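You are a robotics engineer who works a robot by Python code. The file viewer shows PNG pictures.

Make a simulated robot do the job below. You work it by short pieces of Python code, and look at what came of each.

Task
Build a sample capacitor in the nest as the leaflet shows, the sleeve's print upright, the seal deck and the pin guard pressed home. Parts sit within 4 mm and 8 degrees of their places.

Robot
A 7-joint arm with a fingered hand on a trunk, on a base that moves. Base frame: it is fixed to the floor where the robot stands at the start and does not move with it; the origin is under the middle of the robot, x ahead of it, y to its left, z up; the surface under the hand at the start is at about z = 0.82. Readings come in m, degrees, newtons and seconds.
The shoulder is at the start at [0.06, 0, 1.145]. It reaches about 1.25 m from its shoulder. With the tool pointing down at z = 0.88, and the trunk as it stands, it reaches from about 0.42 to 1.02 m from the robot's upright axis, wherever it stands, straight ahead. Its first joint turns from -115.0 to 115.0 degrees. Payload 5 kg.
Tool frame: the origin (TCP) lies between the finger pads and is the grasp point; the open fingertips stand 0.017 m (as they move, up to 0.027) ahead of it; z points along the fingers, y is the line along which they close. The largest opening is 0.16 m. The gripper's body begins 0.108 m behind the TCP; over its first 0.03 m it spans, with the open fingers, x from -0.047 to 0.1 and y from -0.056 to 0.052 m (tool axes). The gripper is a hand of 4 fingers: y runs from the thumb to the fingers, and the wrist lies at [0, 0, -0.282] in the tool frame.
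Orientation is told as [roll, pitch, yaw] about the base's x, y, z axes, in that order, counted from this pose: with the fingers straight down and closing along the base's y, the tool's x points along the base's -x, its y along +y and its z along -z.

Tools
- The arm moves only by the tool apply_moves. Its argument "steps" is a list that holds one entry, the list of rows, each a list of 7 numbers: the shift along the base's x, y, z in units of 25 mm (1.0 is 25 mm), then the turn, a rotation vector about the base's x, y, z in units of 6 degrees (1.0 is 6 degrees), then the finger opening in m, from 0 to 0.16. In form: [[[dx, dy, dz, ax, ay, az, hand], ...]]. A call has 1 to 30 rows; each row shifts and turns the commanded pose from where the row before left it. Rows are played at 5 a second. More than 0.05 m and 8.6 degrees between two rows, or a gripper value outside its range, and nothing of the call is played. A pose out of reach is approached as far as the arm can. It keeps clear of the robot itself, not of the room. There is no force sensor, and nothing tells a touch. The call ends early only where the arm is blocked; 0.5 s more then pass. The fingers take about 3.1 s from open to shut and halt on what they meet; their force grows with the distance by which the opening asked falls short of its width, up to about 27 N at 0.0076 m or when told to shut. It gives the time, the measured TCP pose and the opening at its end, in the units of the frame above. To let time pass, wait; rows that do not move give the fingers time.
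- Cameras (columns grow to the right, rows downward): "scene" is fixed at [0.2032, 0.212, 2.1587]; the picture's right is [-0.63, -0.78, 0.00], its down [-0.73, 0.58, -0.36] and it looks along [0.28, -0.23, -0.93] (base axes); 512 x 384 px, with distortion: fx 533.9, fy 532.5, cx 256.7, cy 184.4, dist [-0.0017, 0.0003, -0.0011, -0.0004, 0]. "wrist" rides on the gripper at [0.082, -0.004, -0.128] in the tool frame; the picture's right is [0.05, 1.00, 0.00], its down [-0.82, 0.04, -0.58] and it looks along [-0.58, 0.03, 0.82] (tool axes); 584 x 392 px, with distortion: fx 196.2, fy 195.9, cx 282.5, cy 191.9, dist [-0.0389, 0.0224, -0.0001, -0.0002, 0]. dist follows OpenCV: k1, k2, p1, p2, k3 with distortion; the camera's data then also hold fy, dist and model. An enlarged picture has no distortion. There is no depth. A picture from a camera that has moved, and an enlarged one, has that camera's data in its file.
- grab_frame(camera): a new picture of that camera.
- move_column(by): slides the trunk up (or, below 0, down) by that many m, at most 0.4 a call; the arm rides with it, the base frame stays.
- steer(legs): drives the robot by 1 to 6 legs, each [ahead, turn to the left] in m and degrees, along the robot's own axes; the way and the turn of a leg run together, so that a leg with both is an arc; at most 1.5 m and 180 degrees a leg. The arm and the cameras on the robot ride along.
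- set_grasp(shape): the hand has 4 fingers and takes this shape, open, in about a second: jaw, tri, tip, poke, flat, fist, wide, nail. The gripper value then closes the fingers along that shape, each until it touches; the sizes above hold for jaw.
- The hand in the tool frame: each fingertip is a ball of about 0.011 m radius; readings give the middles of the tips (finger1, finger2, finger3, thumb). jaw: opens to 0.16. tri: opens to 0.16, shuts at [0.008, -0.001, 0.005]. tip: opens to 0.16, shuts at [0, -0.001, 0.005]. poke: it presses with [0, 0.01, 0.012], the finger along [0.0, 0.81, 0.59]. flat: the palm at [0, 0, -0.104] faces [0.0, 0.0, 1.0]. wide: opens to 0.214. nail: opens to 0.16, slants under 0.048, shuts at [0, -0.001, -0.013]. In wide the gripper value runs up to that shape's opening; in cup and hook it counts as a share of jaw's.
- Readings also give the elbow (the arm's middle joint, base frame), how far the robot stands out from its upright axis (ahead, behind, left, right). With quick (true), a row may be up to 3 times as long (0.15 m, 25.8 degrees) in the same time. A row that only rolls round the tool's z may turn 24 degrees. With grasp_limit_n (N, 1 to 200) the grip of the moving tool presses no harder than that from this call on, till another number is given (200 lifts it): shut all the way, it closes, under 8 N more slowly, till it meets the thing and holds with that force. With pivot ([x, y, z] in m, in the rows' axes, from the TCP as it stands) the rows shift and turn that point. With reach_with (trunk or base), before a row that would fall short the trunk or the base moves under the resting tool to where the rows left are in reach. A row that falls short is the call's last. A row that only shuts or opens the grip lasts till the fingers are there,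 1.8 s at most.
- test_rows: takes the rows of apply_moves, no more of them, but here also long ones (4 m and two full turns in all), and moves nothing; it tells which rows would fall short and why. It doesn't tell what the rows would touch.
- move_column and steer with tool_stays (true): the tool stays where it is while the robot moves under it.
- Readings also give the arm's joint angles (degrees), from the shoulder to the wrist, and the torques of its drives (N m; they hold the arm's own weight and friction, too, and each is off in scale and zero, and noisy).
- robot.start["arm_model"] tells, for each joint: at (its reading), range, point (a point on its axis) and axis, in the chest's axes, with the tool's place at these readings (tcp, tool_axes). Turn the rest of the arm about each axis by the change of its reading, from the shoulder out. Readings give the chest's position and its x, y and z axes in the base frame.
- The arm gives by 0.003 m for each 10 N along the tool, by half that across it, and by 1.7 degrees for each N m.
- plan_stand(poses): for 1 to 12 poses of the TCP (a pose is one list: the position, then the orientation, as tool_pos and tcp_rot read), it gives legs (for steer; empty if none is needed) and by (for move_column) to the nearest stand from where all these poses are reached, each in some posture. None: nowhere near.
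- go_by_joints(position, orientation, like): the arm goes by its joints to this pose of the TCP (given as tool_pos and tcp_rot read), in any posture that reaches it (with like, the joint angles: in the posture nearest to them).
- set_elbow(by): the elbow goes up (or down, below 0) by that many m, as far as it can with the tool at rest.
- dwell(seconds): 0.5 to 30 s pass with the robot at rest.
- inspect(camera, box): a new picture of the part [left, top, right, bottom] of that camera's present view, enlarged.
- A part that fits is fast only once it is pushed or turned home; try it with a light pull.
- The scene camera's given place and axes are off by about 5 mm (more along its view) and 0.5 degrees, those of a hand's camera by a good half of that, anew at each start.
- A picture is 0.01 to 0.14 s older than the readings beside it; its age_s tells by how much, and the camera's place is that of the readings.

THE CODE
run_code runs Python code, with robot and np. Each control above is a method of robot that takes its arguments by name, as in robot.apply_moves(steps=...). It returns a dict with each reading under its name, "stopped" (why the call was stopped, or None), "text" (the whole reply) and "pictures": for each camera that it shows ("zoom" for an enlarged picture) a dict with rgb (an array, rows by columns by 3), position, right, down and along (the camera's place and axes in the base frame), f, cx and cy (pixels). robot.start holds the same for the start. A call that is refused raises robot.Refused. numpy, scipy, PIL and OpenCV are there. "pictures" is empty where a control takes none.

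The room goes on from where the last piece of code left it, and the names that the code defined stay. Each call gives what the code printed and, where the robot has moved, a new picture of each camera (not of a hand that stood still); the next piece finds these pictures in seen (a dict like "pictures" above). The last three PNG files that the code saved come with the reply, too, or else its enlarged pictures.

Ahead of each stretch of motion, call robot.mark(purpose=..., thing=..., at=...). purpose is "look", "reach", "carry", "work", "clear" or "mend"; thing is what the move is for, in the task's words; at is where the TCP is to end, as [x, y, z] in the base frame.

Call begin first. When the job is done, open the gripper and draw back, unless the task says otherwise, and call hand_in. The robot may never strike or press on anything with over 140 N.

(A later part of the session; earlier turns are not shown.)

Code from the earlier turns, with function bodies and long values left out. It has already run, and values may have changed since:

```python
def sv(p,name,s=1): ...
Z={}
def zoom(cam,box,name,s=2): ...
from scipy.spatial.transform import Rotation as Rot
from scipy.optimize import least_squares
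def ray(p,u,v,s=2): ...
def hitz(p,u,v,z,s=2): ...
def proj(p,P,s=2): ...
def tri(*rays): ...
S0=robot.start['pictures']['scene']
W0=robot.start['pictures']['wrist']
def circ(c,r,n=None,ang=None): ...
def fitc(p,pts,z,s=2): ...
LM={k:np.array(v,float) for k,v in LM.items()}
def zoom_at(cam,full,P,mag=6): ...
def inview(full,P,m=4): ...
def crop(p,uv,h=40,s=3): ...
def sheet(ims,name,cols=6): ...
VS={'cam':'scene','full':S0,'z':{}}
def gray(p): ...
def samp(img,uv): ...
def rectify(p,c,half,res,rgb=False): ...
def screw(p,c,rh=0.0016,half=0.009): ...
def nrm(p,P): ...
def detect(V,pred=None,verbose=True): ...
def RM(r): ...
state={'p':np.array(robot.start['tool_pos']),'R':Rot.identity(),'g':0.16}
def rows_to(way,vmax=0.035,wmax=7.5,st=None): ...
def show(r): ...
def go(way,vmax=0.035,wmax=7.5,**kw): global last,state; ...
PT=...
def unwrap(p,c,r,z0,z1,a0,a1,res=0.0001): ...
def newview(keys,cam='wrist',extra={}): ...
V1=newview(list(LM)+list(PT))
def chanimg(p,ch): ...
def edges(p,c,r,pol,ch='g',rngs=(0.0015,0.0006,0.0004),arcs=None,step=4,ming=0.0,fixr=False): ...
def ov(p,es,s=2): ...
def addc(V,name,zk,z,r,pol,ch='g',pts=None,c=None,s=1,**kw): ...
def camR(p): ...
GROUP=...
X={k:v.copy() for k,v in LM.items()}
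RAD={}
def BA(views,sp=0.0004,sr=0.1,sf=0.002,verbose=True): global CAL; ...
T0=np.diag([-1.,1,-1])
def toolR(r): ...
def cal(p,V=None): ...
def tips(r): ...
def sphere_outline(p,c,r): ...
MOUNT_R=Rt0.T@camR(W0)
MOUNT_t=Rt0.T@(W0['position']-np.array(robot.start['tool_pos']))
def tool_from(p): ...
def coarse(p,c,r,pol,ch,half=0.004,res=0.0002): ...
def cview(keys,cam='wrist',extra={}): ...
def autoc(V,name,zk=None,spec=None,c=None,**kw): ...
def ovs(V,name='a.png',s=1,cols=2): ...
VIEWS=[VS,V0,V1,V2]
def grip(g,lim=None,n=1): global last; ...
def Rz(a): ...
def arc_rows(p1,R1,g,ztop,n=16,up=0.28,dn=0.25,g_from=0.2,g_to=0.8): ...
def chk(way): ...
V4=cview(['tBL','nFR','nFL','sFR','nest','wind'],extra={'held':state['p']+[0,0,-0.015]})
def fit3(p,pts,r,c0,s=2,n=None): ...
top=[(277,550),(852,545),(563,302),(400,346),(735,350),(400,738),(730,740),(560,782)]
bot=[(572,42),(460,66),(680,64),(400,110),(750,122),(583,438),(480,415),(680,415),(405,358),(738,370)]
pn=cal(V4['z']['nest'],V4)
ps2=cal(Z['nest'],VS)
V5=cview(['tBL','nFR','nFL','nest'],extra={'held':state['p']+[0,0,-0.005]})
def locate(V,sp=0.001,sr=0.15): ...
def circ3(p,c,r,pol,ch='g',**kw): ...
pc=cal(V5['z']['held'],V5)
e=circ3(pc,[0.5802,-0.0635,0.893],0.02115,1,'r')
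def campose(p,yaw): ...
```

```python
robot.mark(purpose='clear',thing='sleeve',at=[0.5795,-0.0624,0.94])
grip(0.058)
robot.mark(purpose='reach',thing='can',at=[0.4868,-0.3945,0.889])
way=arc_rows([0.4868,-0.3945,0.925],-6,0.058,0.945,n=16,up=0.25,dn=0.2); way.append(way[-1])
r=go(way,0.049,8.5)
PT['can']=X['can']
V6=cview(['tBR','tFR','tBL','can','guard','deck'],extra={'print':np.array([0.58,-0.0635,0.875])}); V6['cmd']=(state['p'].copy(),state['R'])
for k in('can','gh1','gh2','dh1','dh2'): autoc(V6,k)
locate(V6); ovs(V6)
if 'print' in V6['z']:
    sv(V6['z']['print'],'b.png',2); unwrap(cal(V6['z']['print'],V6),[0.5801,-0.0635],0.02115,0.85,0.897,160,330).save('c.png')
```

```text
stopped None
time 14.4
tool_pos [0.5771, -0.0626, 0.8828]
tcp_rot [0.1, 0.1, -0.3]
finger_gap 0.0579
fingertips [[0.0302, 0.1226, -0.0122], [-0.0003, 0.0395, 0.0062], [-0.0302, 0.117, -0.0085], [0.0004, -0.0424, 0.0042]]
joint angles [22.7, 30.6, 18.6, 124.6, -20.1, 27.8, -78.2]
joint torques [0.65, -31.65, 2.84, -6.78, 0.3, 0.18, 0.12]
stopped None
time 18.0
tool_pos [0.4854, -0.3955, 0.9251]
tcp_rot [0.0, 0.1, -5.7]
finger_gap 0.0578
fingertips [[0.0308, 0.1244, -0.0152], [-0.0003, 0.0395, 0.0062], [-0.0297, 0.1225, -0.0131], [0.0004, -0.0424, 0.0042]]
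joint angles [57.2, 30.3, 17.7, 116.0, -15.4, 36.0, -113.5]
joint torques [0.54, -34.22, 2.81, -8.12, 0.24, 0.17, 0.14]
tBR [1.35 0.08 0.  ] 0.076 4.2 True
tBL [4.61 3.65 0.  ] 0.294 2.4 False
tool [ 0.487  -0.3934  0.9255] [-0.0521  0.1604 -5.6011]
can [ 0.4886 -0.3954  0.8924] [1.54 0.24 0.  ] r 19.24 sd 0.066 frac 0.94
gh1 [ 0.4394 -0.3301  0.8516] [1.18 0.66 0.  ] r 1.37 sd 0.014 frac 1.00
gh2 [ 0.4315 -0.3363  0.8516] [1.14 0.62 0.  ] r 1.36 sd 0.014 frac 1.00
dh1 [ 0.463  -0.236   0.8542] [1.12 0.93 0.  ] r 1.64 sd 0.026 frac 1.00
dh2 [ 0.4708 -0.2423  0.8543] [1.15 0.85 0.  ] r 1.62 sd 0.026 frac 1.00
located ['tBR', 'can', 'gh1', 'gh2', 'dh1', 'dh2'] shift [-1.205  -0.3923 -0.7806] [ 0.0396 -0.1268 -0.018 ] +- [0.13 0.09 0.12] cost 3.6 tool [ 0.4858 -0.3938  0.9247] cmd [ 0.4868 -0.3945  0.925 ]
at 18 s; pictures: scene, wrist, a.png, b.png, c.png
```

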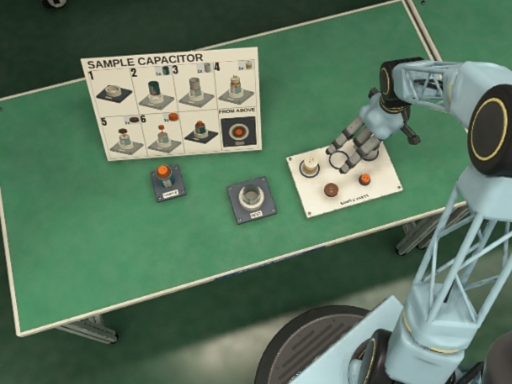

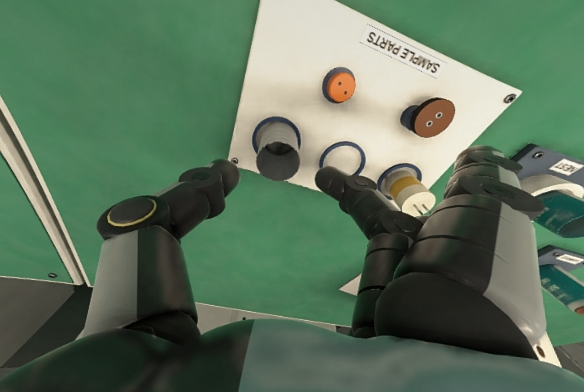

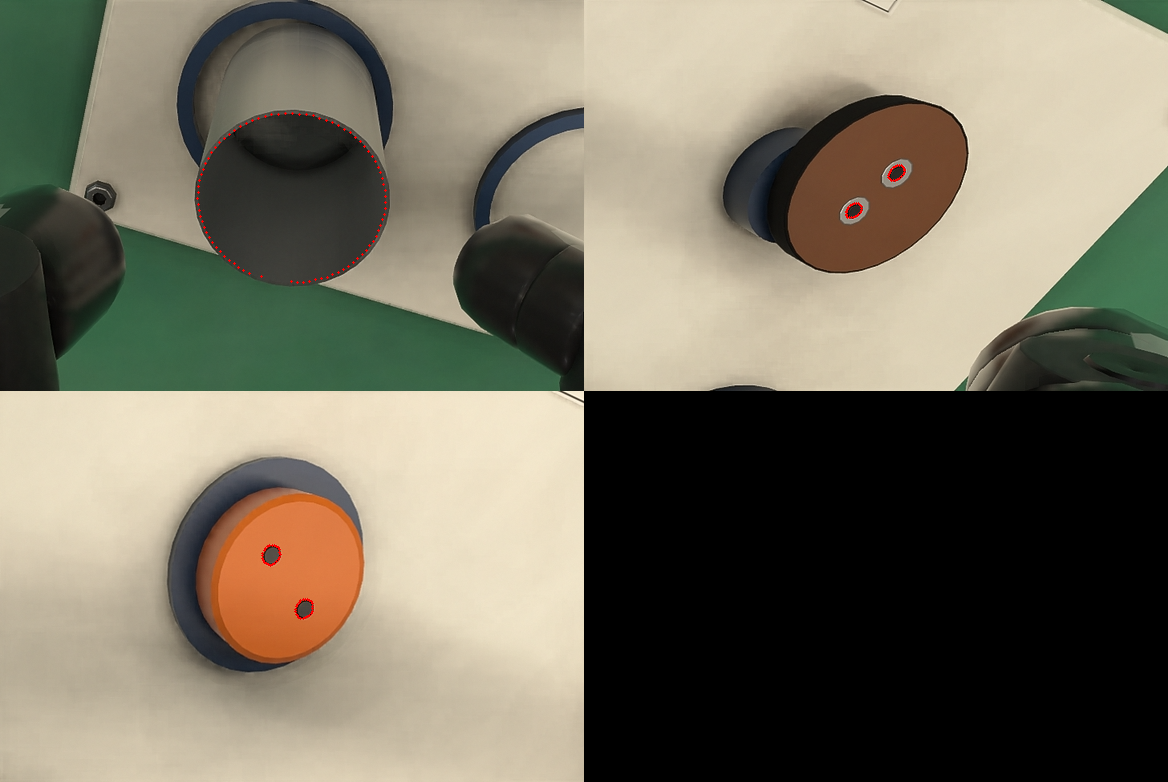

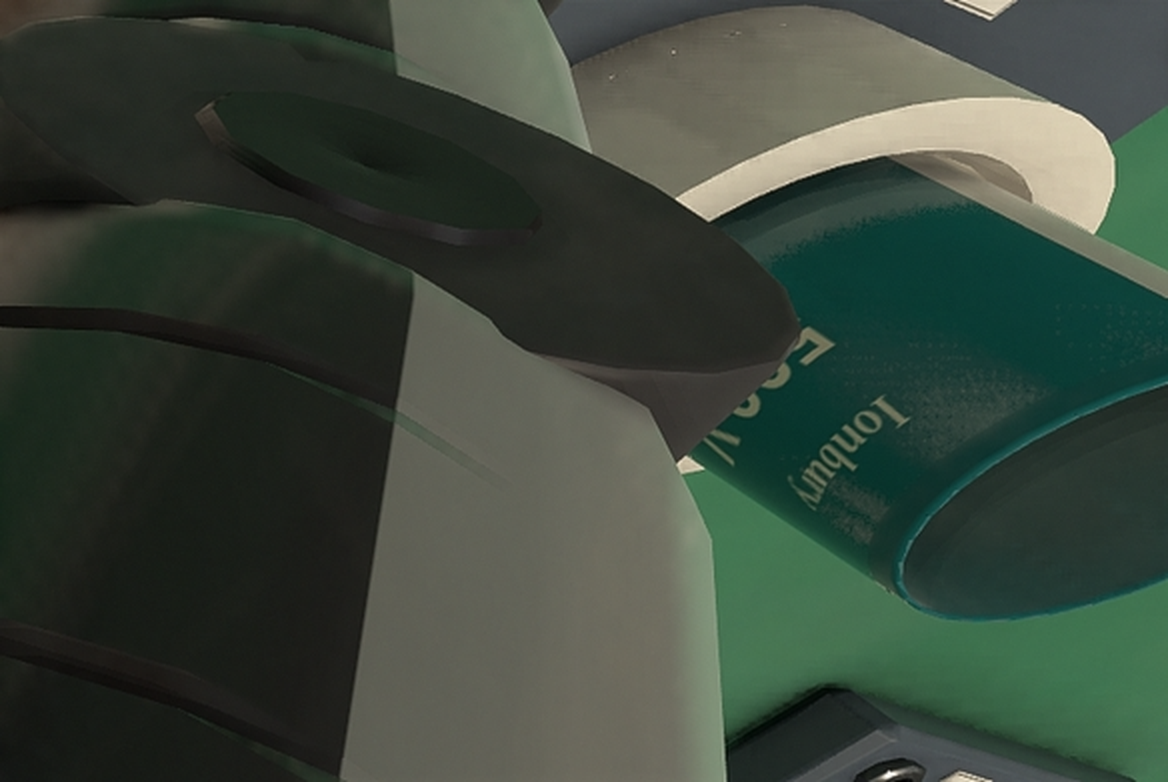

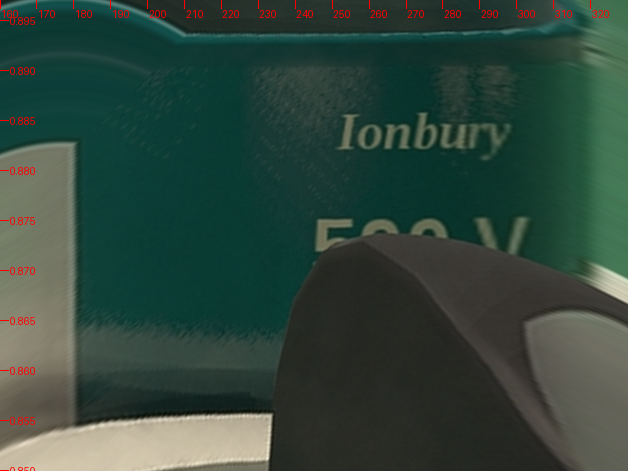

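```python
import inspect as _i
def BA(views,sp=0.0005,sr=0.12,sf=0.002,verbose=True,wc=0.7):
    global CAL
    obs=[];rob=[];d0=np.zeros((len(views),3))
    for i,V in enumerate(views):
        if 'cmd' in V: d0[i]=wc*(V['cmd'][0]-tool_from(V['full'])[0])
        for k,n in V.get('obs',{}).items(): obs.append((i,k,n))
        for k,e in V.get('circ',{}).items():
            p=V['z'][e['zk']]; obs.append((i,k,nrm(p,e['c'])[0])); X.setdefault(k,e.get('cw',e['c']).copy())
            if e['r']>0.008 and e['frac']>0.6 and V['cam']=='wrist':
                rob.append((i,k,e['r']/((e['c']-p['position'])@p['along']))); RAD.setdefault(k,e['r'])
    keys=sorted(set(o[1] for o in obs)); rk=sorted(set(o[1] for o in rob)); nv=len(views)
    SP=np.array([[sp if 'cmd' in V else 0.001]*3 for V in views])
    def unpack(x):
        return x[:7],x[7:14],x[14:14+6*nv].reshape(nv,6),dict(zip(keys,x[14+6*nv:14+6*nv+3*len(keys)].reshape(-1,3))),dict(zip(rk,x[14+6*nv+3*len(keys):]))
    R0=[camR(V['full']) for V in views]
    def cams(x):
        w,s,dv,P,rr=unpack(x); out=[]
        for V,d,Rc in zip(views,dv,R0):
            c=w if V['cam']=='wrist' else s
            R=Rc@Rot.from_rotvec(c[3:6]).as_matrix(); t=V['full']['position']+Rc@c[:3]
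            if V['cam']=='wrist':
                tcp=t+R@np.array([0,0,0.152]); Q=Rot.from_rotvec(d[3:]).as_matrix(); R=Q@R; t=tcp+Q@(t-tcp)+d[:3]
            out.append((R,t,1+c[6]))
        return out
    def f(x,det=False):
        w,s,dv,P,rr=unpack(x); C=cams(x); res=[]; D=[]
        for i,k,n in obs:
            R,t,fs=C[i]; q=R.T@(P[k]-t); e=(fs*q[:2]/q[2]-n)*q[2]
            sg=0.00012 if views[i]['cam']=='scene' else 0.00004+0.0002*np.linalg.norm(q)
            res+=list(e/sg); D.append((i,k,e*1000))
        for i,k,a in rob:
            R,t,fs=C[i]; q=R.T@(P[k]-t); res.append((a*q[2]/fs-rr[k])/0.00008)
        if det: return D
        res+=list(w[:3]/0.003)+list(w[3:6]/np.radians(0.3))+[w[6]/sf]+list(s[:3]/0.006)+list(s[3:6]/np.radians(0.5))+[s[6]/sf]
        res+=list(((dv[:,:3]-d0)/SP).ravel())+list((dv[:,3:]/np.radians(sr)).ravel())
        res.append(((MOUNT_R@w[:3])[2]-ZFIX)/0.00005)
        for g in sorted(set(GROUP.values())):
            zs=np.array([P[k][2] for k in keys if GROUP.get(k)==g])
            if len(zs)>1: res+=list((zs-zs.mean())/0.00005)
        for k in keys: res+=list((P[k]-X[k])/0.05)
        return np.array(res)
    x0=np.concatenate([CAL['wrist'],CAL['scene'],np.zeros(6*nv),np.concatenate([X[k] for k in keys]),[RAD[k] for k in rk]])
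    s=least_squares(f,x0,x_scale=0.001,loss='soft_l1',f_scale=2,max_nfev=25)
    w,sc,dv,P,rr=unpack(s.x); X.update({k:v.copy() for k,v in P.items()}); RAD.update(rr); CAL={'wrist':w,'scene':sc}
    sd=np.sqrt(np.diag(np.linalg.inv(s.jac.T@s.jac))); sw,_,_,sP,_=unpack(sd)
    for V,c,d in zip(views,cams(s.x),dv):
        V['pose']=c
        if V['cam']=='wrist': V['tool']=tool_from(V['full'])[0]+d[:3]
    for k in LM: LM[k]=X[k].copy()
    if verbose:
        print('cost',s.cost,'n',len(s.fun)-len(s.x))
        print('wrist (tool axes)',MOUNT_R@w[:3]*1000,np.degrees(w[3:6]),w[6],'+-',sw[:3]*1000)
        for V,d in zip(views,dv):
            if V['cam']=='wrist': print(' view',d[:3]*1000,np.degrees(d[3:]),'tool-cmd',(V['tool']-V['cmd'][0])*1000 if 'cmd' in V else '')
        for k in keys:
            if k not in LM or k in('nFR','tBL'): print(k,P[k],round(rr[k]*1000,2) if k in rr else '')
        print('big',[(i,k,np.round(e,2)) for i,k,e in f(s.x,True) if np.linalg.norm(e)>0.2])
ZFIX=(MOUNT_R@CAL['wrist'][:3])[2]; print(ZFIX)
V6['z']['tFL']=zoom_at('wrist',cal(V6['full'],V6),X['tFL']); V6['z']['nFR']=zoom_at('wrist',cal(V6['full'],V6),X['nFR'])
for k in('tFL','nFR'):
    pc=cal(V6['z'][k],V6); c,rr,sd,sc=screw(pc,X[k],half=0.006); print(k,(c-X[k])*1000,sd,sc)
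    if sd<0.12 and sc>2.5: V6['obs'][k]=nrm(pc,c)[0]
VIEWS+= [V5,V6]; BA(VIEWS)
ps=cal(zoom_at('scene',S0,[0.58,-0.0635,0.88]),VS); e=edges(ps,coarse(ps,np.array([0.5801,-0.0635,0.8925]),0.02115,1,'r'),0.02115,1,'r',rngs=(0.001,0.0006)); print(e['c'],e['r'],e['frac']); ov(ps,[e]).save('a.png')
```

```text
0.00048643760218240224
tFL [0.0608 0.7887 0.    ] 0.04919034408160636 6.576547929269855
nFR [0.3    0.8603 0.    ] 0.04954487463893792 4.479019397596063
cost 14.11302152677755 n 167
wrist (tool axes) [-3.4364  4.2036  0.4864] [-0.0741 -0.0895 -0.2381] -0.0005734478149122544 +- [0.5014 0.4371 0.3118]
 view [0.5742 0.4202 0.0306] [-0.0284  0.044   0.1194] tool-cmd 
 view [ 0.4282  0.7303 -0.8496] [-0.0225 -0.0717 -0.0544] tool-cmd [-0.8176 -1.3148  0.051 ]
 view [0.7728 0.7312 1.2352] [ 0.0043 -0.004   0.0136] tool-cmd [ 0.4154  0.3295 -1.2665]
 view [-0.7412 -0.2021  0.6178] [0.0053 0.0242 0.0019] tool-cmd [ 0.255  -0.0845  0.7538]
 view [0.2494 0.0831 1.0407] [-0.0556 -0.0113 -0.0592] tool-cmd [-0.0702 -0.0537 -0.224 ]
 view [-0.3496 -0.6142 -0.4053] [-0.0304 -0.0137  0.0005] tool-cmd [-0.1321  0.4781  0.0612]
can [ 0.4888 -0.3954  0.8932] 19.08
deck [ 0.4669 -0.24    0.8539] 18.19
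dh1 [ 0.4631 -0.2369  0.8547] 
dh2 [ 0.4709 -0.2431  0.8546] 
gh1 [ 0.4399 -0.3308  0.8524] 
gh2 [ 0.432  -0.337   0.8524] 
nFR [ 0.521  -0.089   0.8377] 
nest [ 0.5807 -0.0633  0.8573] 31.96
sleeve [ 0.5222 -0.3196  0.8869] 21.14
tBL [ 0.6066 -0.2176  0.8357] 
wind [ 0.5534 -0.2406  0.8822] 17.93
big []
[ 0.5805 -0.063   0.8925] 0.02129935768019023 0.7222222222222222
at 18 s; pictures: a.png
```

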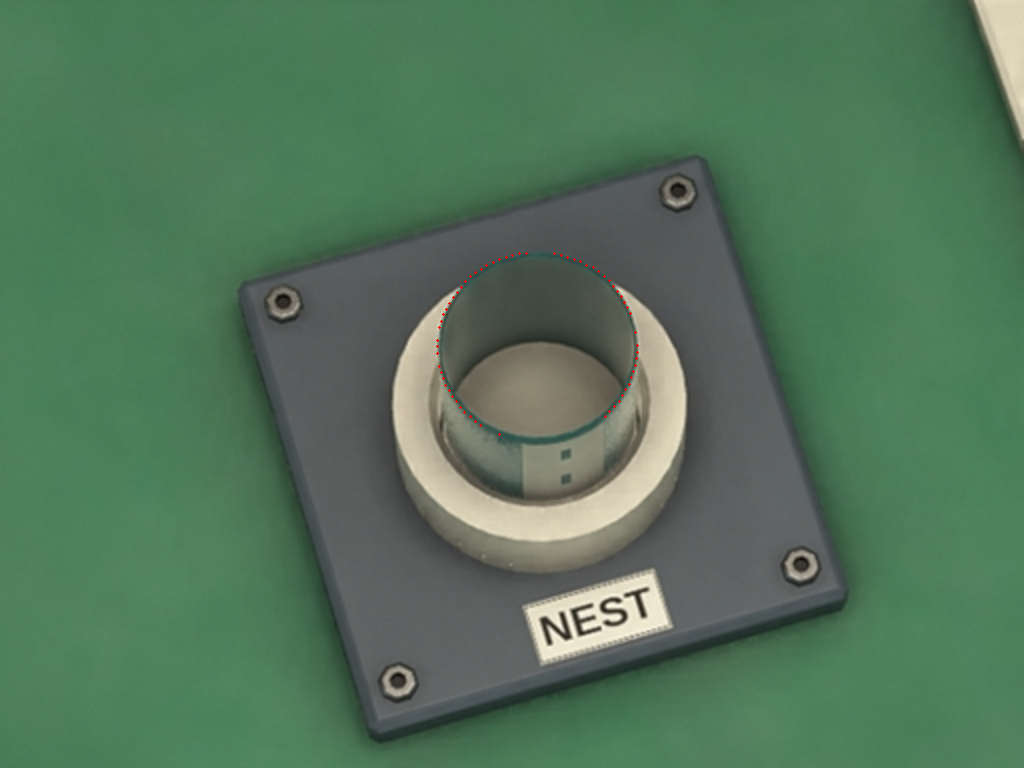

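```python
robot.mark(purpose='reach',thing='can',at=[0.489,-0.395,0.8895])
r=go([([0.489,-0.395,0.905],-6,0.055,2),([0.489,-0.395,0.8895],-6,0.052,2),([0.489,-0.395,0.8895],-6,0.052,1)])
V7=cview(['tBR','tFL','can','guard','deck']); V7['cmd']=(state['p'].copy(),state['R'])
for k in('can','gh1','gh2','dh1','dh2'): autoc(V7,k)
locate(V7); sv(V7['z']['can'],'a.png',2)
```

```text
stopped None
time 19.4
tool_pos [0.4886, -0.3951, 0.8894]
tcp_rot [0.0, 0.1, -5.7]
finger_gap 0.052
fingertips [[0.0302, 0.1252, -0.0148], [0.0003, 0.0359, 0.0061], [-0.0295, 0.1238, -0.0141], [0.0008, -0.039, 0.004]]
joint angles [55.8, 33.8, 16.2, 116.0, -17.1, 32.5, -112.0]
joint torques [1.11, -35.21, 3.0, -7.25, 0.26, 0.17, 0.11]
tBR [ 3.12 -2.22  0.  ] 0.329 1.5 False
tFL [-0.57 -1.9   0.  ] 0.063 7.2 True
tool [ 0.489  -0.3953  0.8873] [-0.1402  0.0597 -5.5791]
can [ 0.4881 -0.3949  0.8932] [-0.75  0.44  0.  ] r 19.29 sd 0.112 frac 0.79
gh1 [ 0.4394 -0.3313  0.8524] [-0.46 -0.52  0.  ] r 1.35 sd 0.016 frac 1.00
gh2 [ 0.4317 -0.3374  0.8524] [-0.38 -0.47  0.  ] r 1.34 sd 0.012 frac 1.00
dh1 [ 0.4624 -0.2383  0.8547] [-0.69 -1.42  0.  ] r 1.63 sd 0.019 frac 1.00
dh2 [ 0.4702 -0.2445  0.8546] [-0.76 -1.36  0.  ] r 1.62 sd 0.017 frac 1.00
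located ['tFL', 'can', 'gh1', 'gh2', 'dh1', 'dh2'] shift [ 0.0924 -0.1456  1.234 ] [ 0.0921 -0.0501 -0.0496] +- [0.11 0.09 0.23] cost 9.1 tool [ 0.4891 -0.3954  0.8885] cmd [ 0.489  -0.395   0.8895]
at 19 s; pictures: scene, wrist, a.png
```

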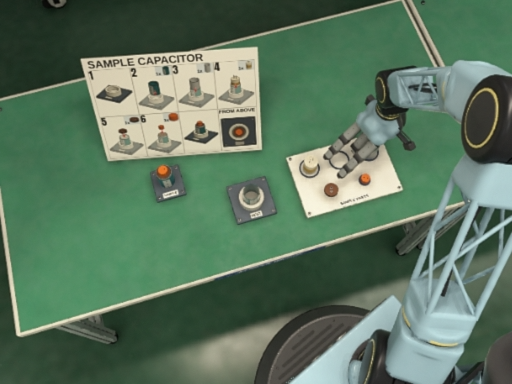

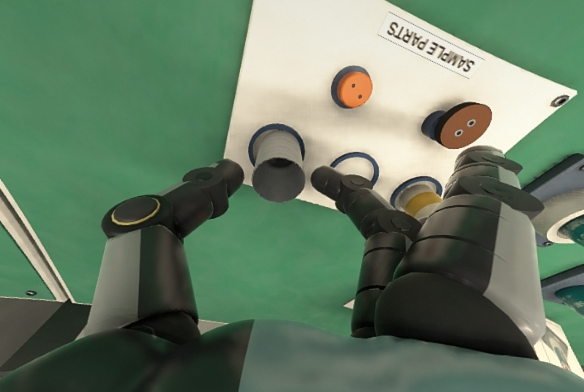

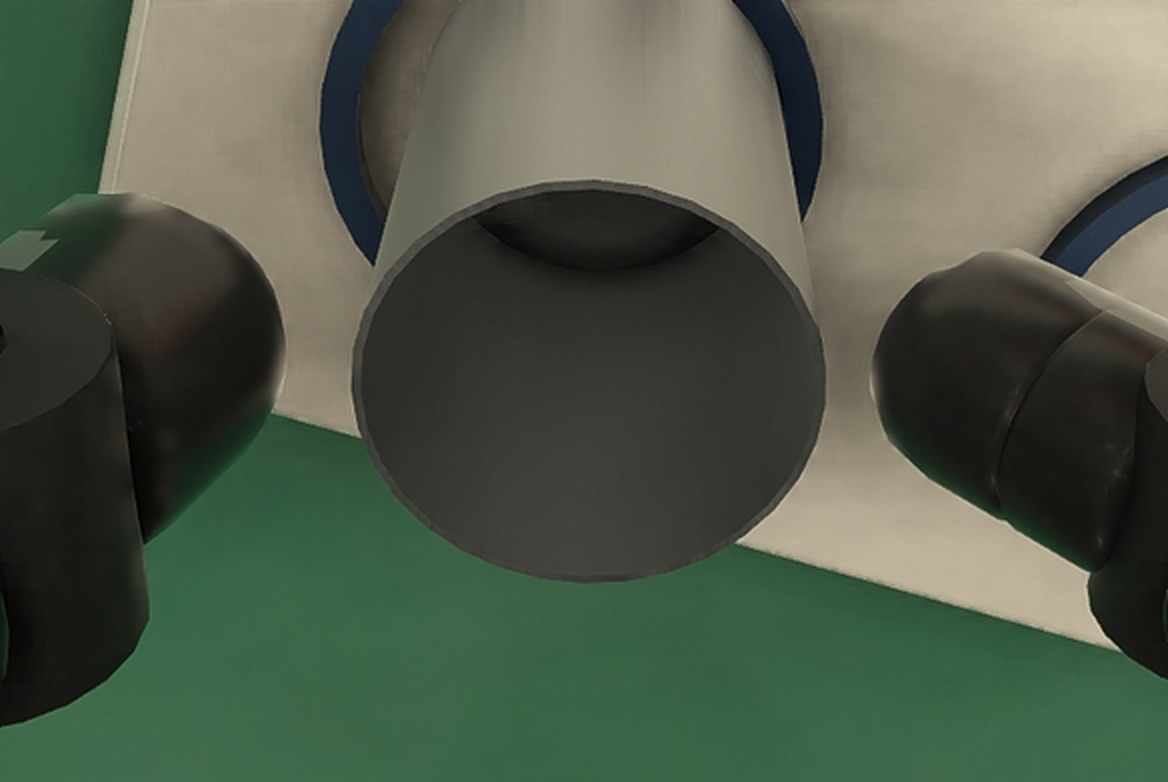

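```python
r=grip(0.0,8)
if 0.034<r['finger_gap']<0.042:
    robot.mark(purpose='carry',thing='can',at=[0.5805,-0.0625,0.903])
    way=arc_rows([0.5805,-0.0625,0.955],-1,0.0,0.972,n=18,up=0.28,dn=0.2); way.append(way[-1])
    r=go(way,0.049,8.5)
    PT['nest']=X['nest']
    V8=cview(['tBL','nFR','nFL','nBL','nBR','sFR','nest','wind'],extra={'held':state['p']+[0,0,-0.018]}); V8['cmd']=(state['p'].copy(),state['R'])
    autoc(V8,'nest',arcs=[(100,260)]); autoc(V8,'wind'); locate(V8)
    sv(V8['z']['held'],'a.png',2); sv(V8['z']['nest'],'b.png',2)
```

```text
stopped None
time 20.9
tool_pos [0.4886, -0.3953, 0.8893]
tcp_rot [0.0, 0.1, -5.7]
finger_gap 0.0378
fingertips [[0.0303, 0.1141, -0.0073], [-0.0001, 0.0275, 0.0057], [-0.0295, 0.1142, -0.0068], [0.0002, -0.0306, 0.0041]]
joint angles [55.8, 33.8, 16.2, 116.0, -17.1, 32.5, -112.0]
joint torques [0.49, -35.2, 2.71, -7.5, 0.29, 0.22, 0.11]
stopped None
time 25.0
tool_pos [0.5785, -0.0614, 0.9556]
tcp_rot [0.0, 0.1, -1.3]
finger_gap 0.0378
fingertips [[0.0297, 0.0981, 0.004], [-0.0001, 0.0275, 0.0057], [-0.0304, 0.0979, 0.0041], [0.0002, -0.0306, 0.0041]]
joint angles [27.2, 23.5, 23.9, 123.7, -16.0, 35.7, -80.7]
joint torques [0.17, -27.63, 2.51, -8.25, 0.27, 0.11, 0.15]
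tBL [-1.49  0.41  0.  ] 0.072 5.3 True
nFR [-1.06 -0.48  0.  ] 0.045 6.6 True
nFL [-1.37 -1.01  0.  ] 0.044 6.6 True
nBL [-3.1   2.28  0.  ] 0.312 0.1 False
nBR [-1.58 -0.07  0.  ] 0.045 4.3 True
sFR [2.08 2.5  0.  ] 0.305 0.4 False
tool [ 0.5779 -0.0618  0.9536] [-0.0028  0.023  -1.0844]
nest [ 0.5792 -0.0639  0.8573] [-1.45 -0.6   0.  ] r 31.80 sd 0.072 frac 1.00
wind [ 0.5522 -0.2398  0.8822] [-1.19  0.81  0.  ] r 17.82 sd 0.081 frac 0.97
located ['tBL', 'nFR', 'nFL', 'nBR', 'nest', 'wind'] shift [0.9188 0.5844 1.4974] [ 0.0041 -0.0462 -0.0503] +- [0.19 0.17 0.18] cost 2.6 tool [ 0.5788 -0.0612  0.9551] cmd [ 0.5805 -0.0625  0.955 ]
at 25 s; pictures: scene, wrist, a.png, b.png
```

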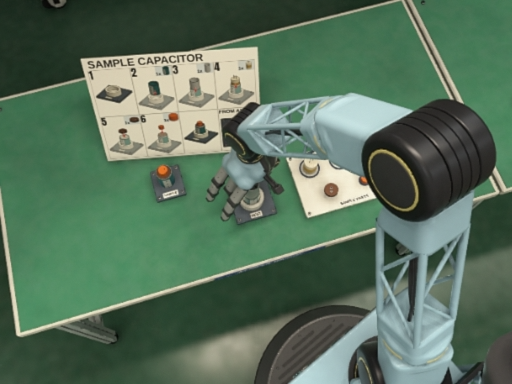

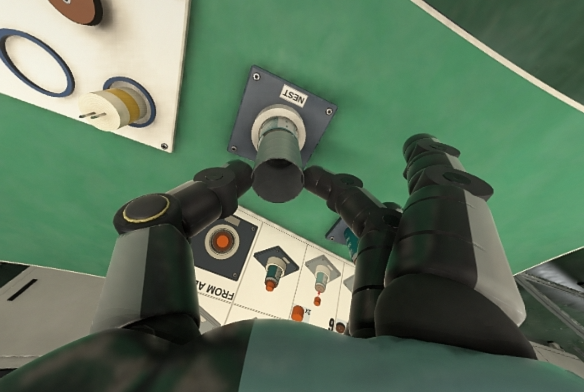

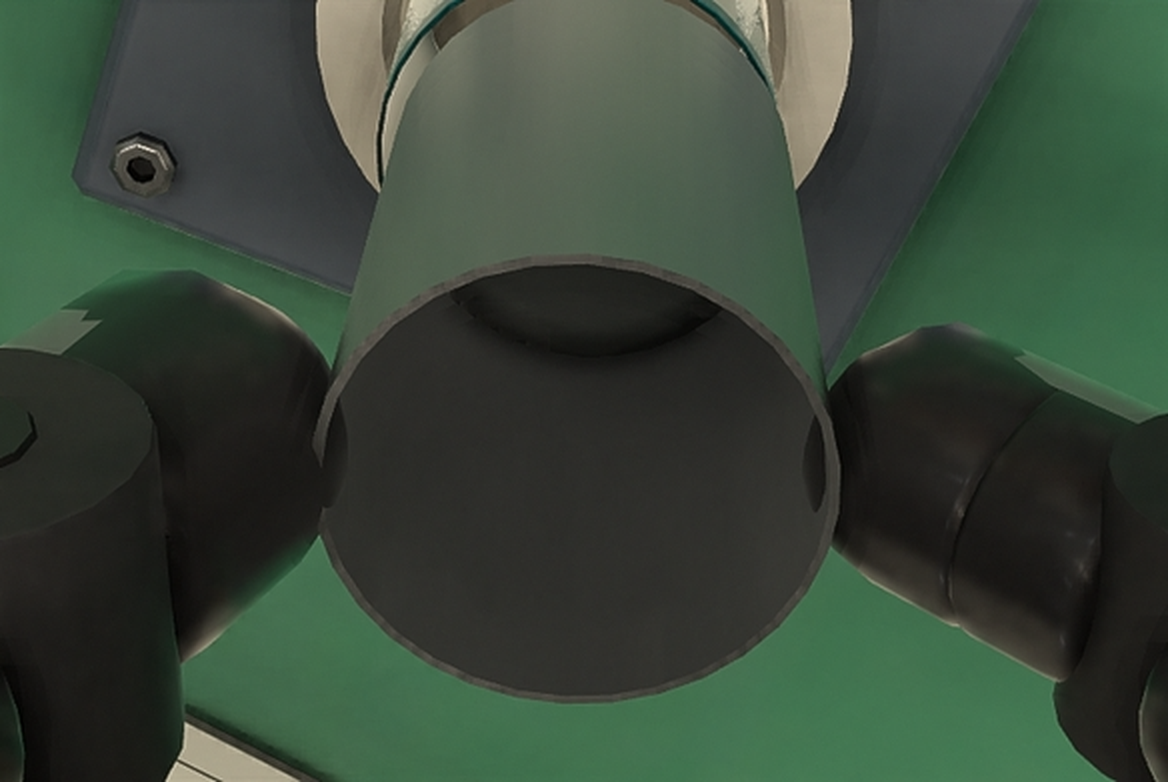

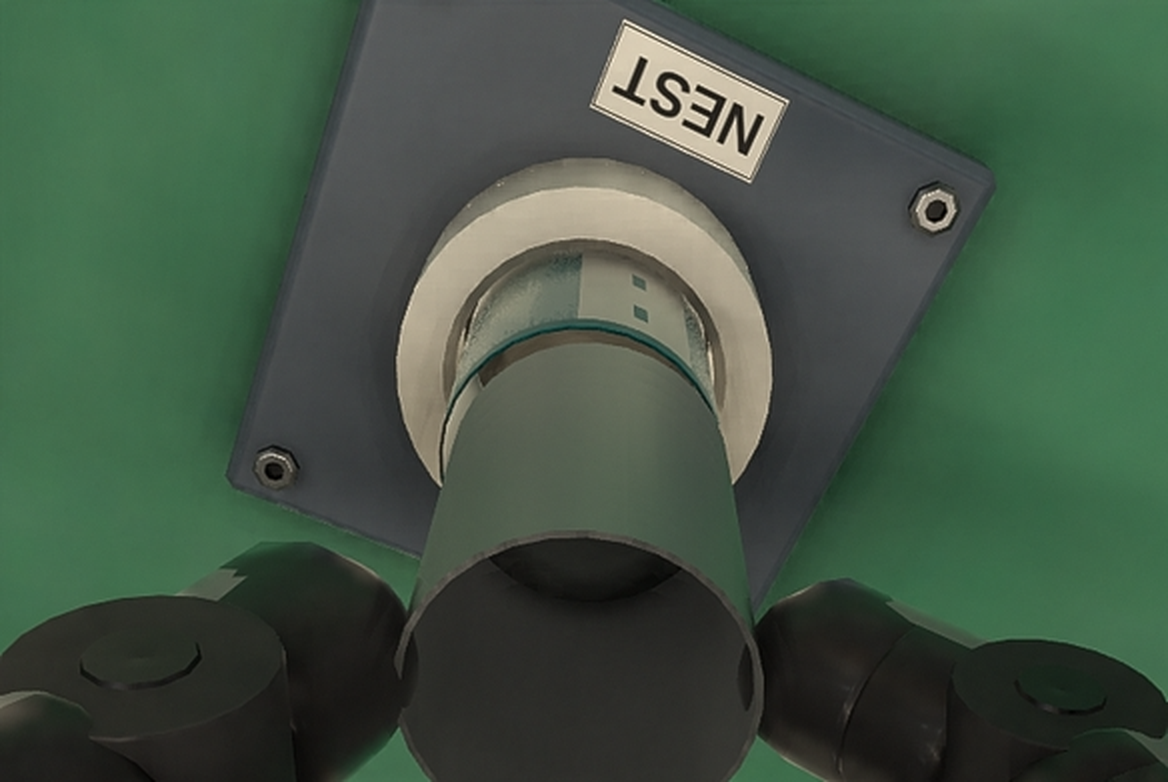

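```python
pc=cal(V8['z']['held'],V8)
e1=circ3(pc,[0.579,-0.062,0.9595],0.01908,1,'g',arcs=[(-70,70),(110,250)])
e2=edges(pc,e1['c3'],0.0199,0,'g',rngs=(0.0004,0.0003),arcs=[(-70,70),(110,250)]); print('outer',e2['c'],e2['r'],e2['frac'])
ov(pc,[e1,e2]).save('a.png')
pz=cal(zoom_at('wrist',cal(V8['full'],V8),[0.572,-0.063,0.896],6),V8); V8['pz']=pz
es=edges(pz,[0.5807,-0.0633,0.893],0.02114,1,'r',rngs=(0.0008,0.0004),arcs=[(125,275)],step=3,fixr=True); print('sleeve',es['c'],es['frac'],es['sd'])
zb=e1['c3'][2]-0.060
eb=edges(pz,[*e1['c3'][:2],zb],0.0199,0,'rg',rngs=(0.0015,0.0006,0.0004),arcs=[(130,240)],step=3,fixr=True); print('bottom',eb['c'],eb['frac'],eb['sd'])
ov(pz,[es,eb]).save('b.png'); sv(pz,'c.png',2)
```

```text
circle [ 0.5784 -0.0618  0.9604] r at z 19.23 sd 0.048 frac 1.00
outer [ 0.5784 -0.0618  0.9604] 0.019871883460238885 1.0
sleeve [ 0.5805 -0.063   0.893 ] 1.0 0.042846001287390655
bottom [ 0.5773 -0.0628  0.9004] 1.0 0.03569184324015824
at 25 s; pictures: a.png, b.png, c.png
```

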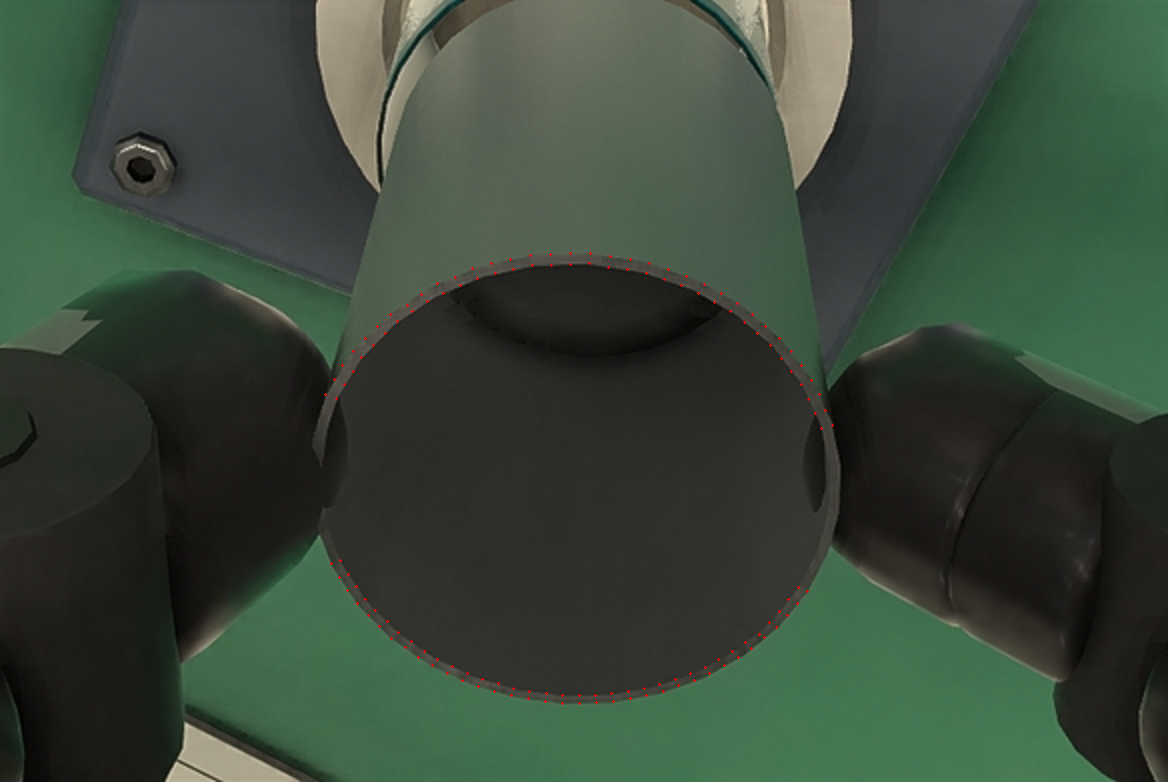

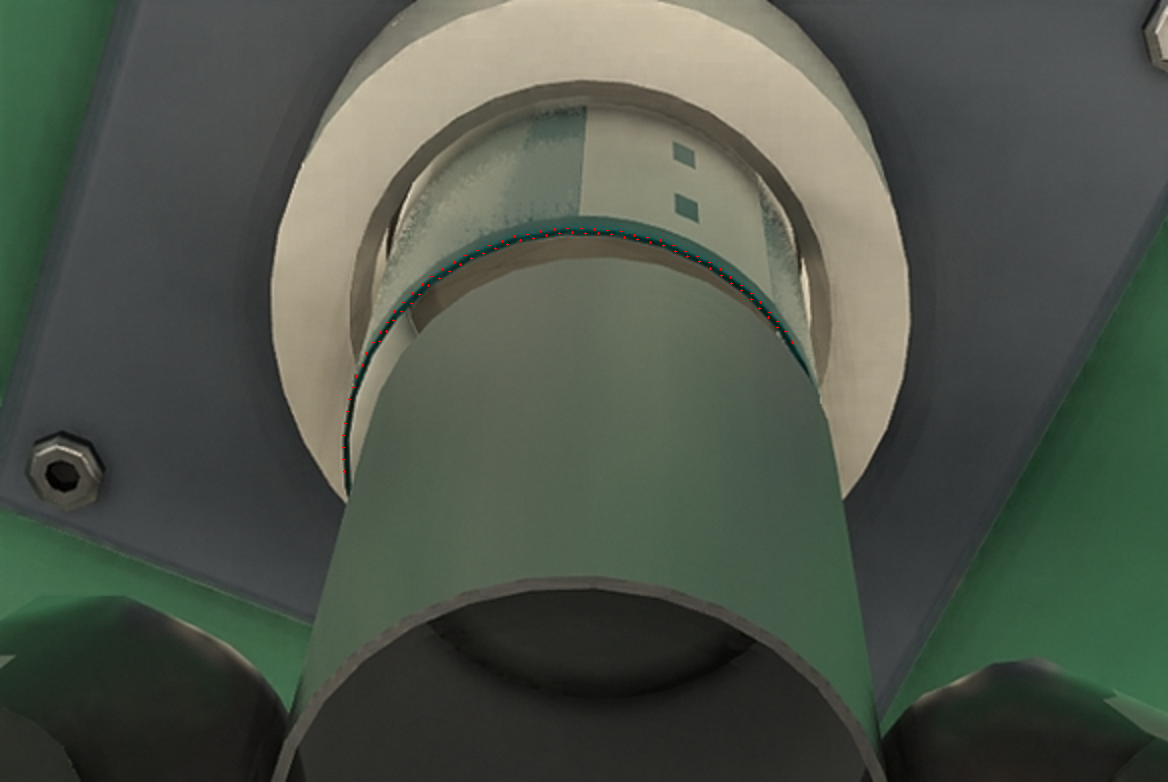

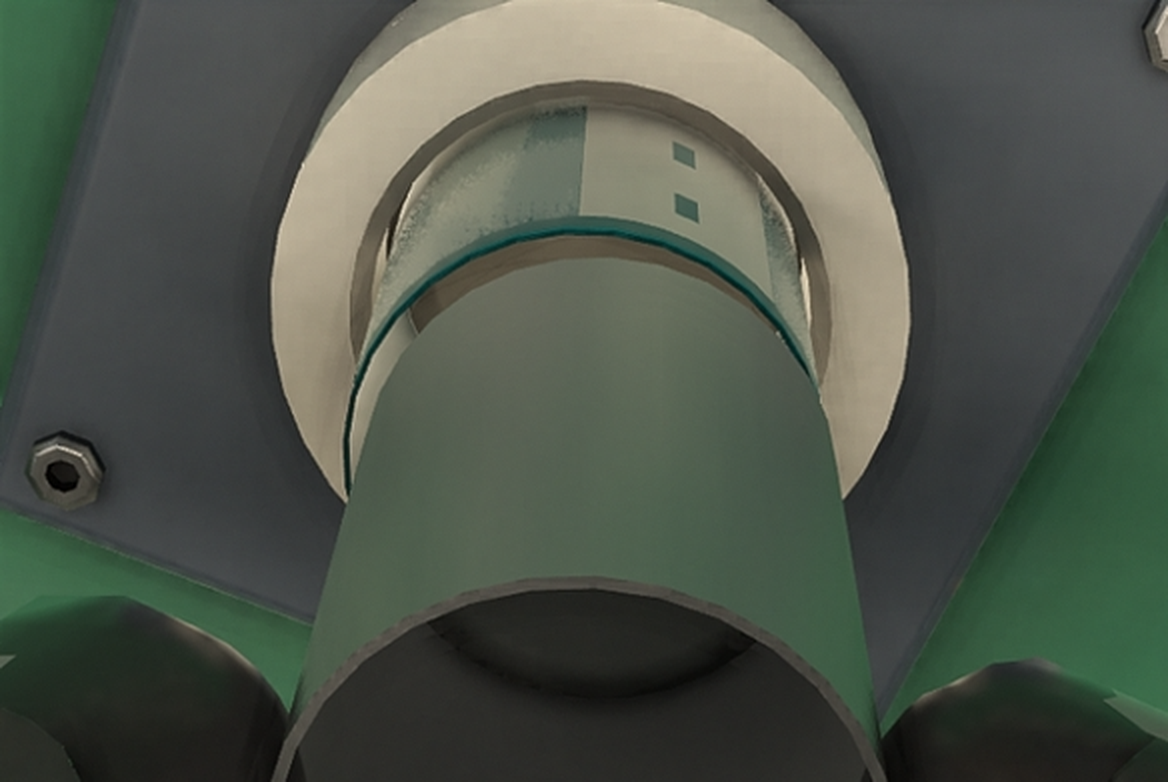

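```python
botp=[(597,257),(500,277),(430,322),(700,280),(770,330),(550,261),(650,264),(465,296),(735,301)]
q,err=fitc(pz,botp,0.9004); print(q,err)
print(fit3(pz,botp,0.01987,[0.5784,-0.0618,0.90]))
eb=edges(pz,[0.5786,-0.0616,0.9004],0.01987,1,'rg',rngs=(0.0007,0.0004),arcs=[(145,235)],step=3,fixr=True); print('bottom',eb['c'],eb['frac'],eb['sd'])
def silh(p,c0,c1,r,n=15):
    out=[]
    for t in np.linspace(0,1,n):
        c=np.array(c0)*(1-t)+np.array(c1)*t; d=(p['position']-c)[:2]; L=np.linalg.norm(d); a=np.arctan2(d[1],d[0]); b=np.arccos(r/L)
        for s in(-1,1): out.append(c+r*np.array([np.cos(a+s*b),np.sin(a+s*b),0]))
    return np.array(out)
ov(pz,[silh(pz,[0.5784,-0.0618,0.9604],[0.5784,-0.0618,0.9004],0.01987),circ([0.5784,-0.0618,0.9004],0.01987,ang=np.radians(np.arange(105,260,5)))]).save('a.png')
```

```text
[ 0.579  -0.0617  0.0197] 5.973332906841072e-05
(array([ 0.5797, -0.0617,  0.899 ]), np.float64(0.038462937295425687))
bottom [ 0.5792 -0.0617  0.9004] 1.0 0.048999968485825475
at 25 s; pictures: a.png
```

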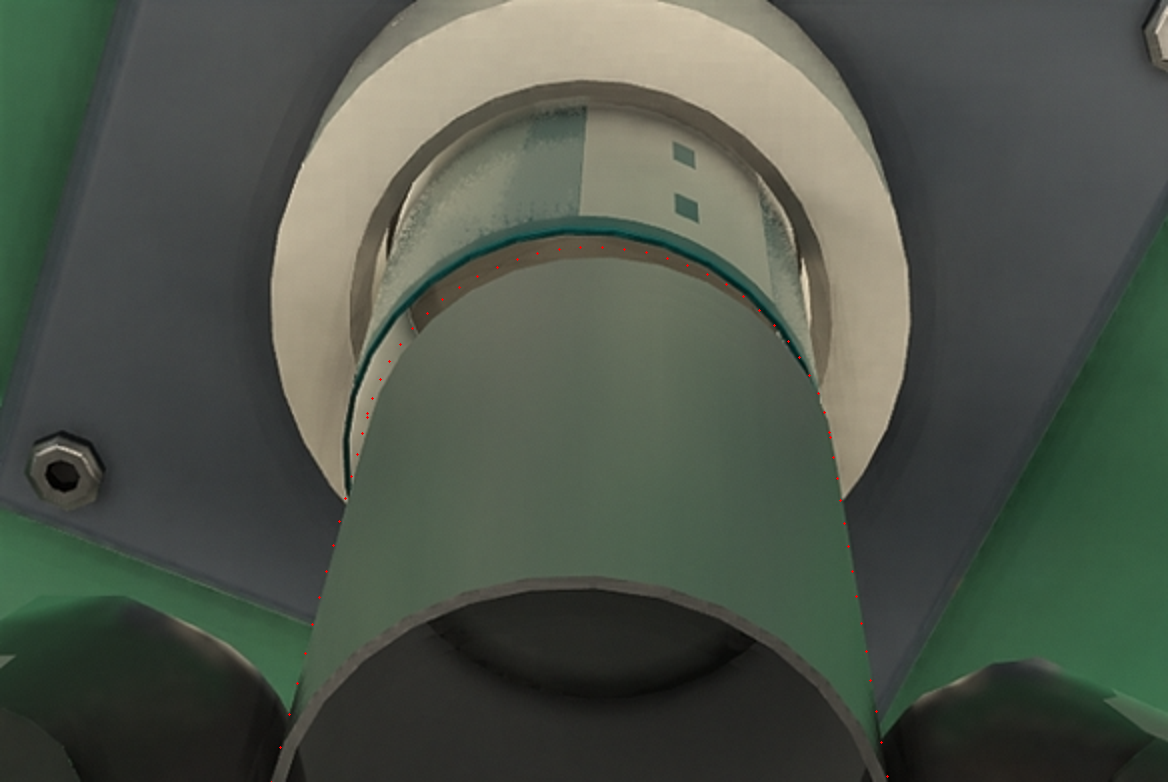

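```python
p6=cal(V6['z']['can'],V6)
ov(p6,[circ(X['can']-[0,0,0.06],0.01987,ang=np.radians(np.arange(105,260,5)))],3).crop((450,0,1350,500)).save('a.png')
p1=cal(V1['z']['can'],V1)
ps=cal(VS['z']['can'],VS)
ov(ps,[circ(X['can']-[0,0,0.06],0.01987,ang=np.radians(np.arange(30,210,8)))],4).crop((650,450,1350,1150)).save('b.png')
```

```text
at 25 s; pictures: a.png, b.png
```

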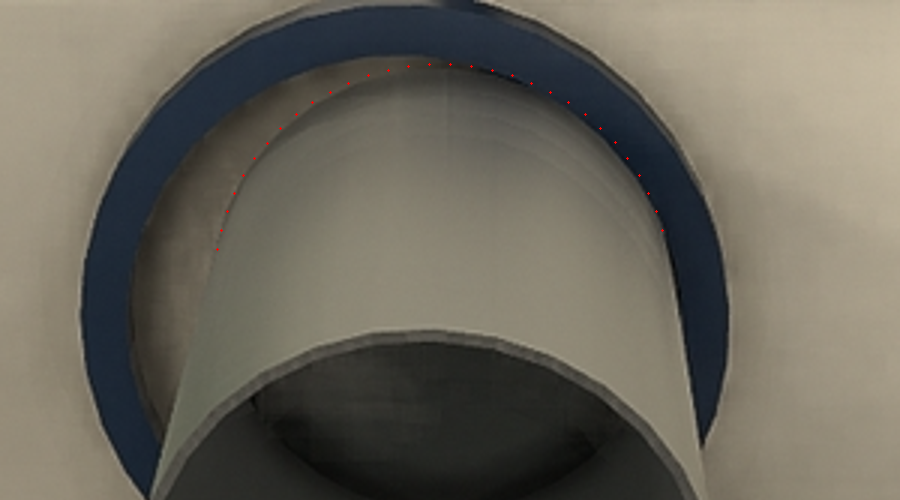

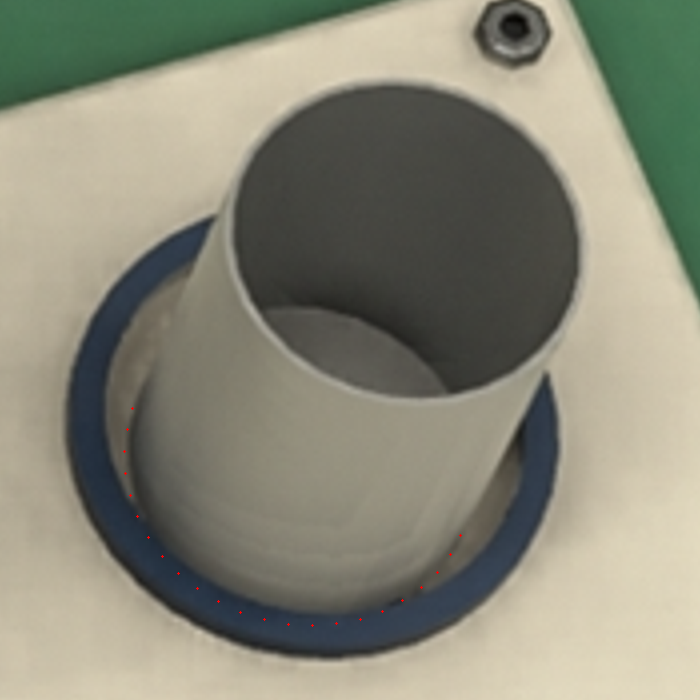

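```python
p=state['p']+[0.0016,-0.0012,-0.005]
r=go([(p,-1,0.0,2),(p,-1,0.0,1)])
def nestview(extra,marks=('tBL','nFR','nFL','nBR','nBL')):
    V=cview(list(marks)+['nest'],extra=extra); V['cmd']=(state['p'].copy(),state['R'])
    a=state['R'].as_euler('xyz',degrees=True)[2]+180
    autoc(V,'nest',arcs=[(a-75,a+75)]); locate(V); return V
V9=nestview({'held':state['p']+[0,0,-0.002],'foot':[0.572,-0.063,0.896]},('tBL','nFR','nFL','nBR'))
pc=cal(V9['z']['held'],V9); e1=circ3(pc,[0.580,-0.063,0.955],0.01908,1,'g',arcs=[(-70,70),(110,250)])
pz=cal(V9['z']['foot'],V9)
es=edges(pz,[0.5805,-0.063,0.893],0.02114,1,'r',rngs=(0.0006,0.0004),arcs=[(125,245)],step=3,fixr=True); print('sleeve',es['c'],es['frac'],es['sd'])
sv(pz,'a.png',2)
```

```text
stopped None
time 25.7
tool_pos [0.5805, -0.062, 0.9504]
tcp_rot [0.0, 0.1, -1.3]
finger_gap 0.0378
fingertips [[0.0297, 0.0981, 0.004], [-0.0001, 0.0275, 0.0057], [-0.0304, 0.0979, 0.0041], [0.0002, -0.0306, 0.0041]]
joint angles [27.0, 24.2, 23.6, 123.5, -16.4, 35.3, -80.6]
joint torques [0.49, -29.02, 2.75, -8.04, 0.23, 0.11, 0.13]
tBL [-0.19  1.09  0.  ] 0.069 5.1 True
nFR [0.17 0.46 0.  ] 0.04 6.7 True
nFL [-0.07 -0.05  0.  ] 0.047 6.0 True
nBR [-0.18  0.7   0.  ] 0.051 4.1 True
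tool [ 0.5815 -0.0625  0.9487] [ 0.0281  0.0526 -1.0951]
nest [ 0.5806 -0.063   0.8573] [-0.03  0.31  0.  ] r 31.89 sd 0.059 frac 1.00
located ['tBL', 'nFR', 'nFL', 'nBR', 'nest'] shift [-0.2706 -0.344   1.0708] [ 0.0082 -0.0365 -0.0258] +- [0.26 0.17 0.2 ] cost 2.5 tool [ 0.5812 -0.0628  0.9498] cmd [ 0.5821 -0.0637  0.95  ]
circle [ 0.5807 -0.0635  0.9552] r at z 19.11 sd 0.041 frac 1.00
sleeve [ 0.5805 -0.063   0.893 ] 1.0 0.044357975015421984
at 26 s; pictures: scene, wrist, a.png
```

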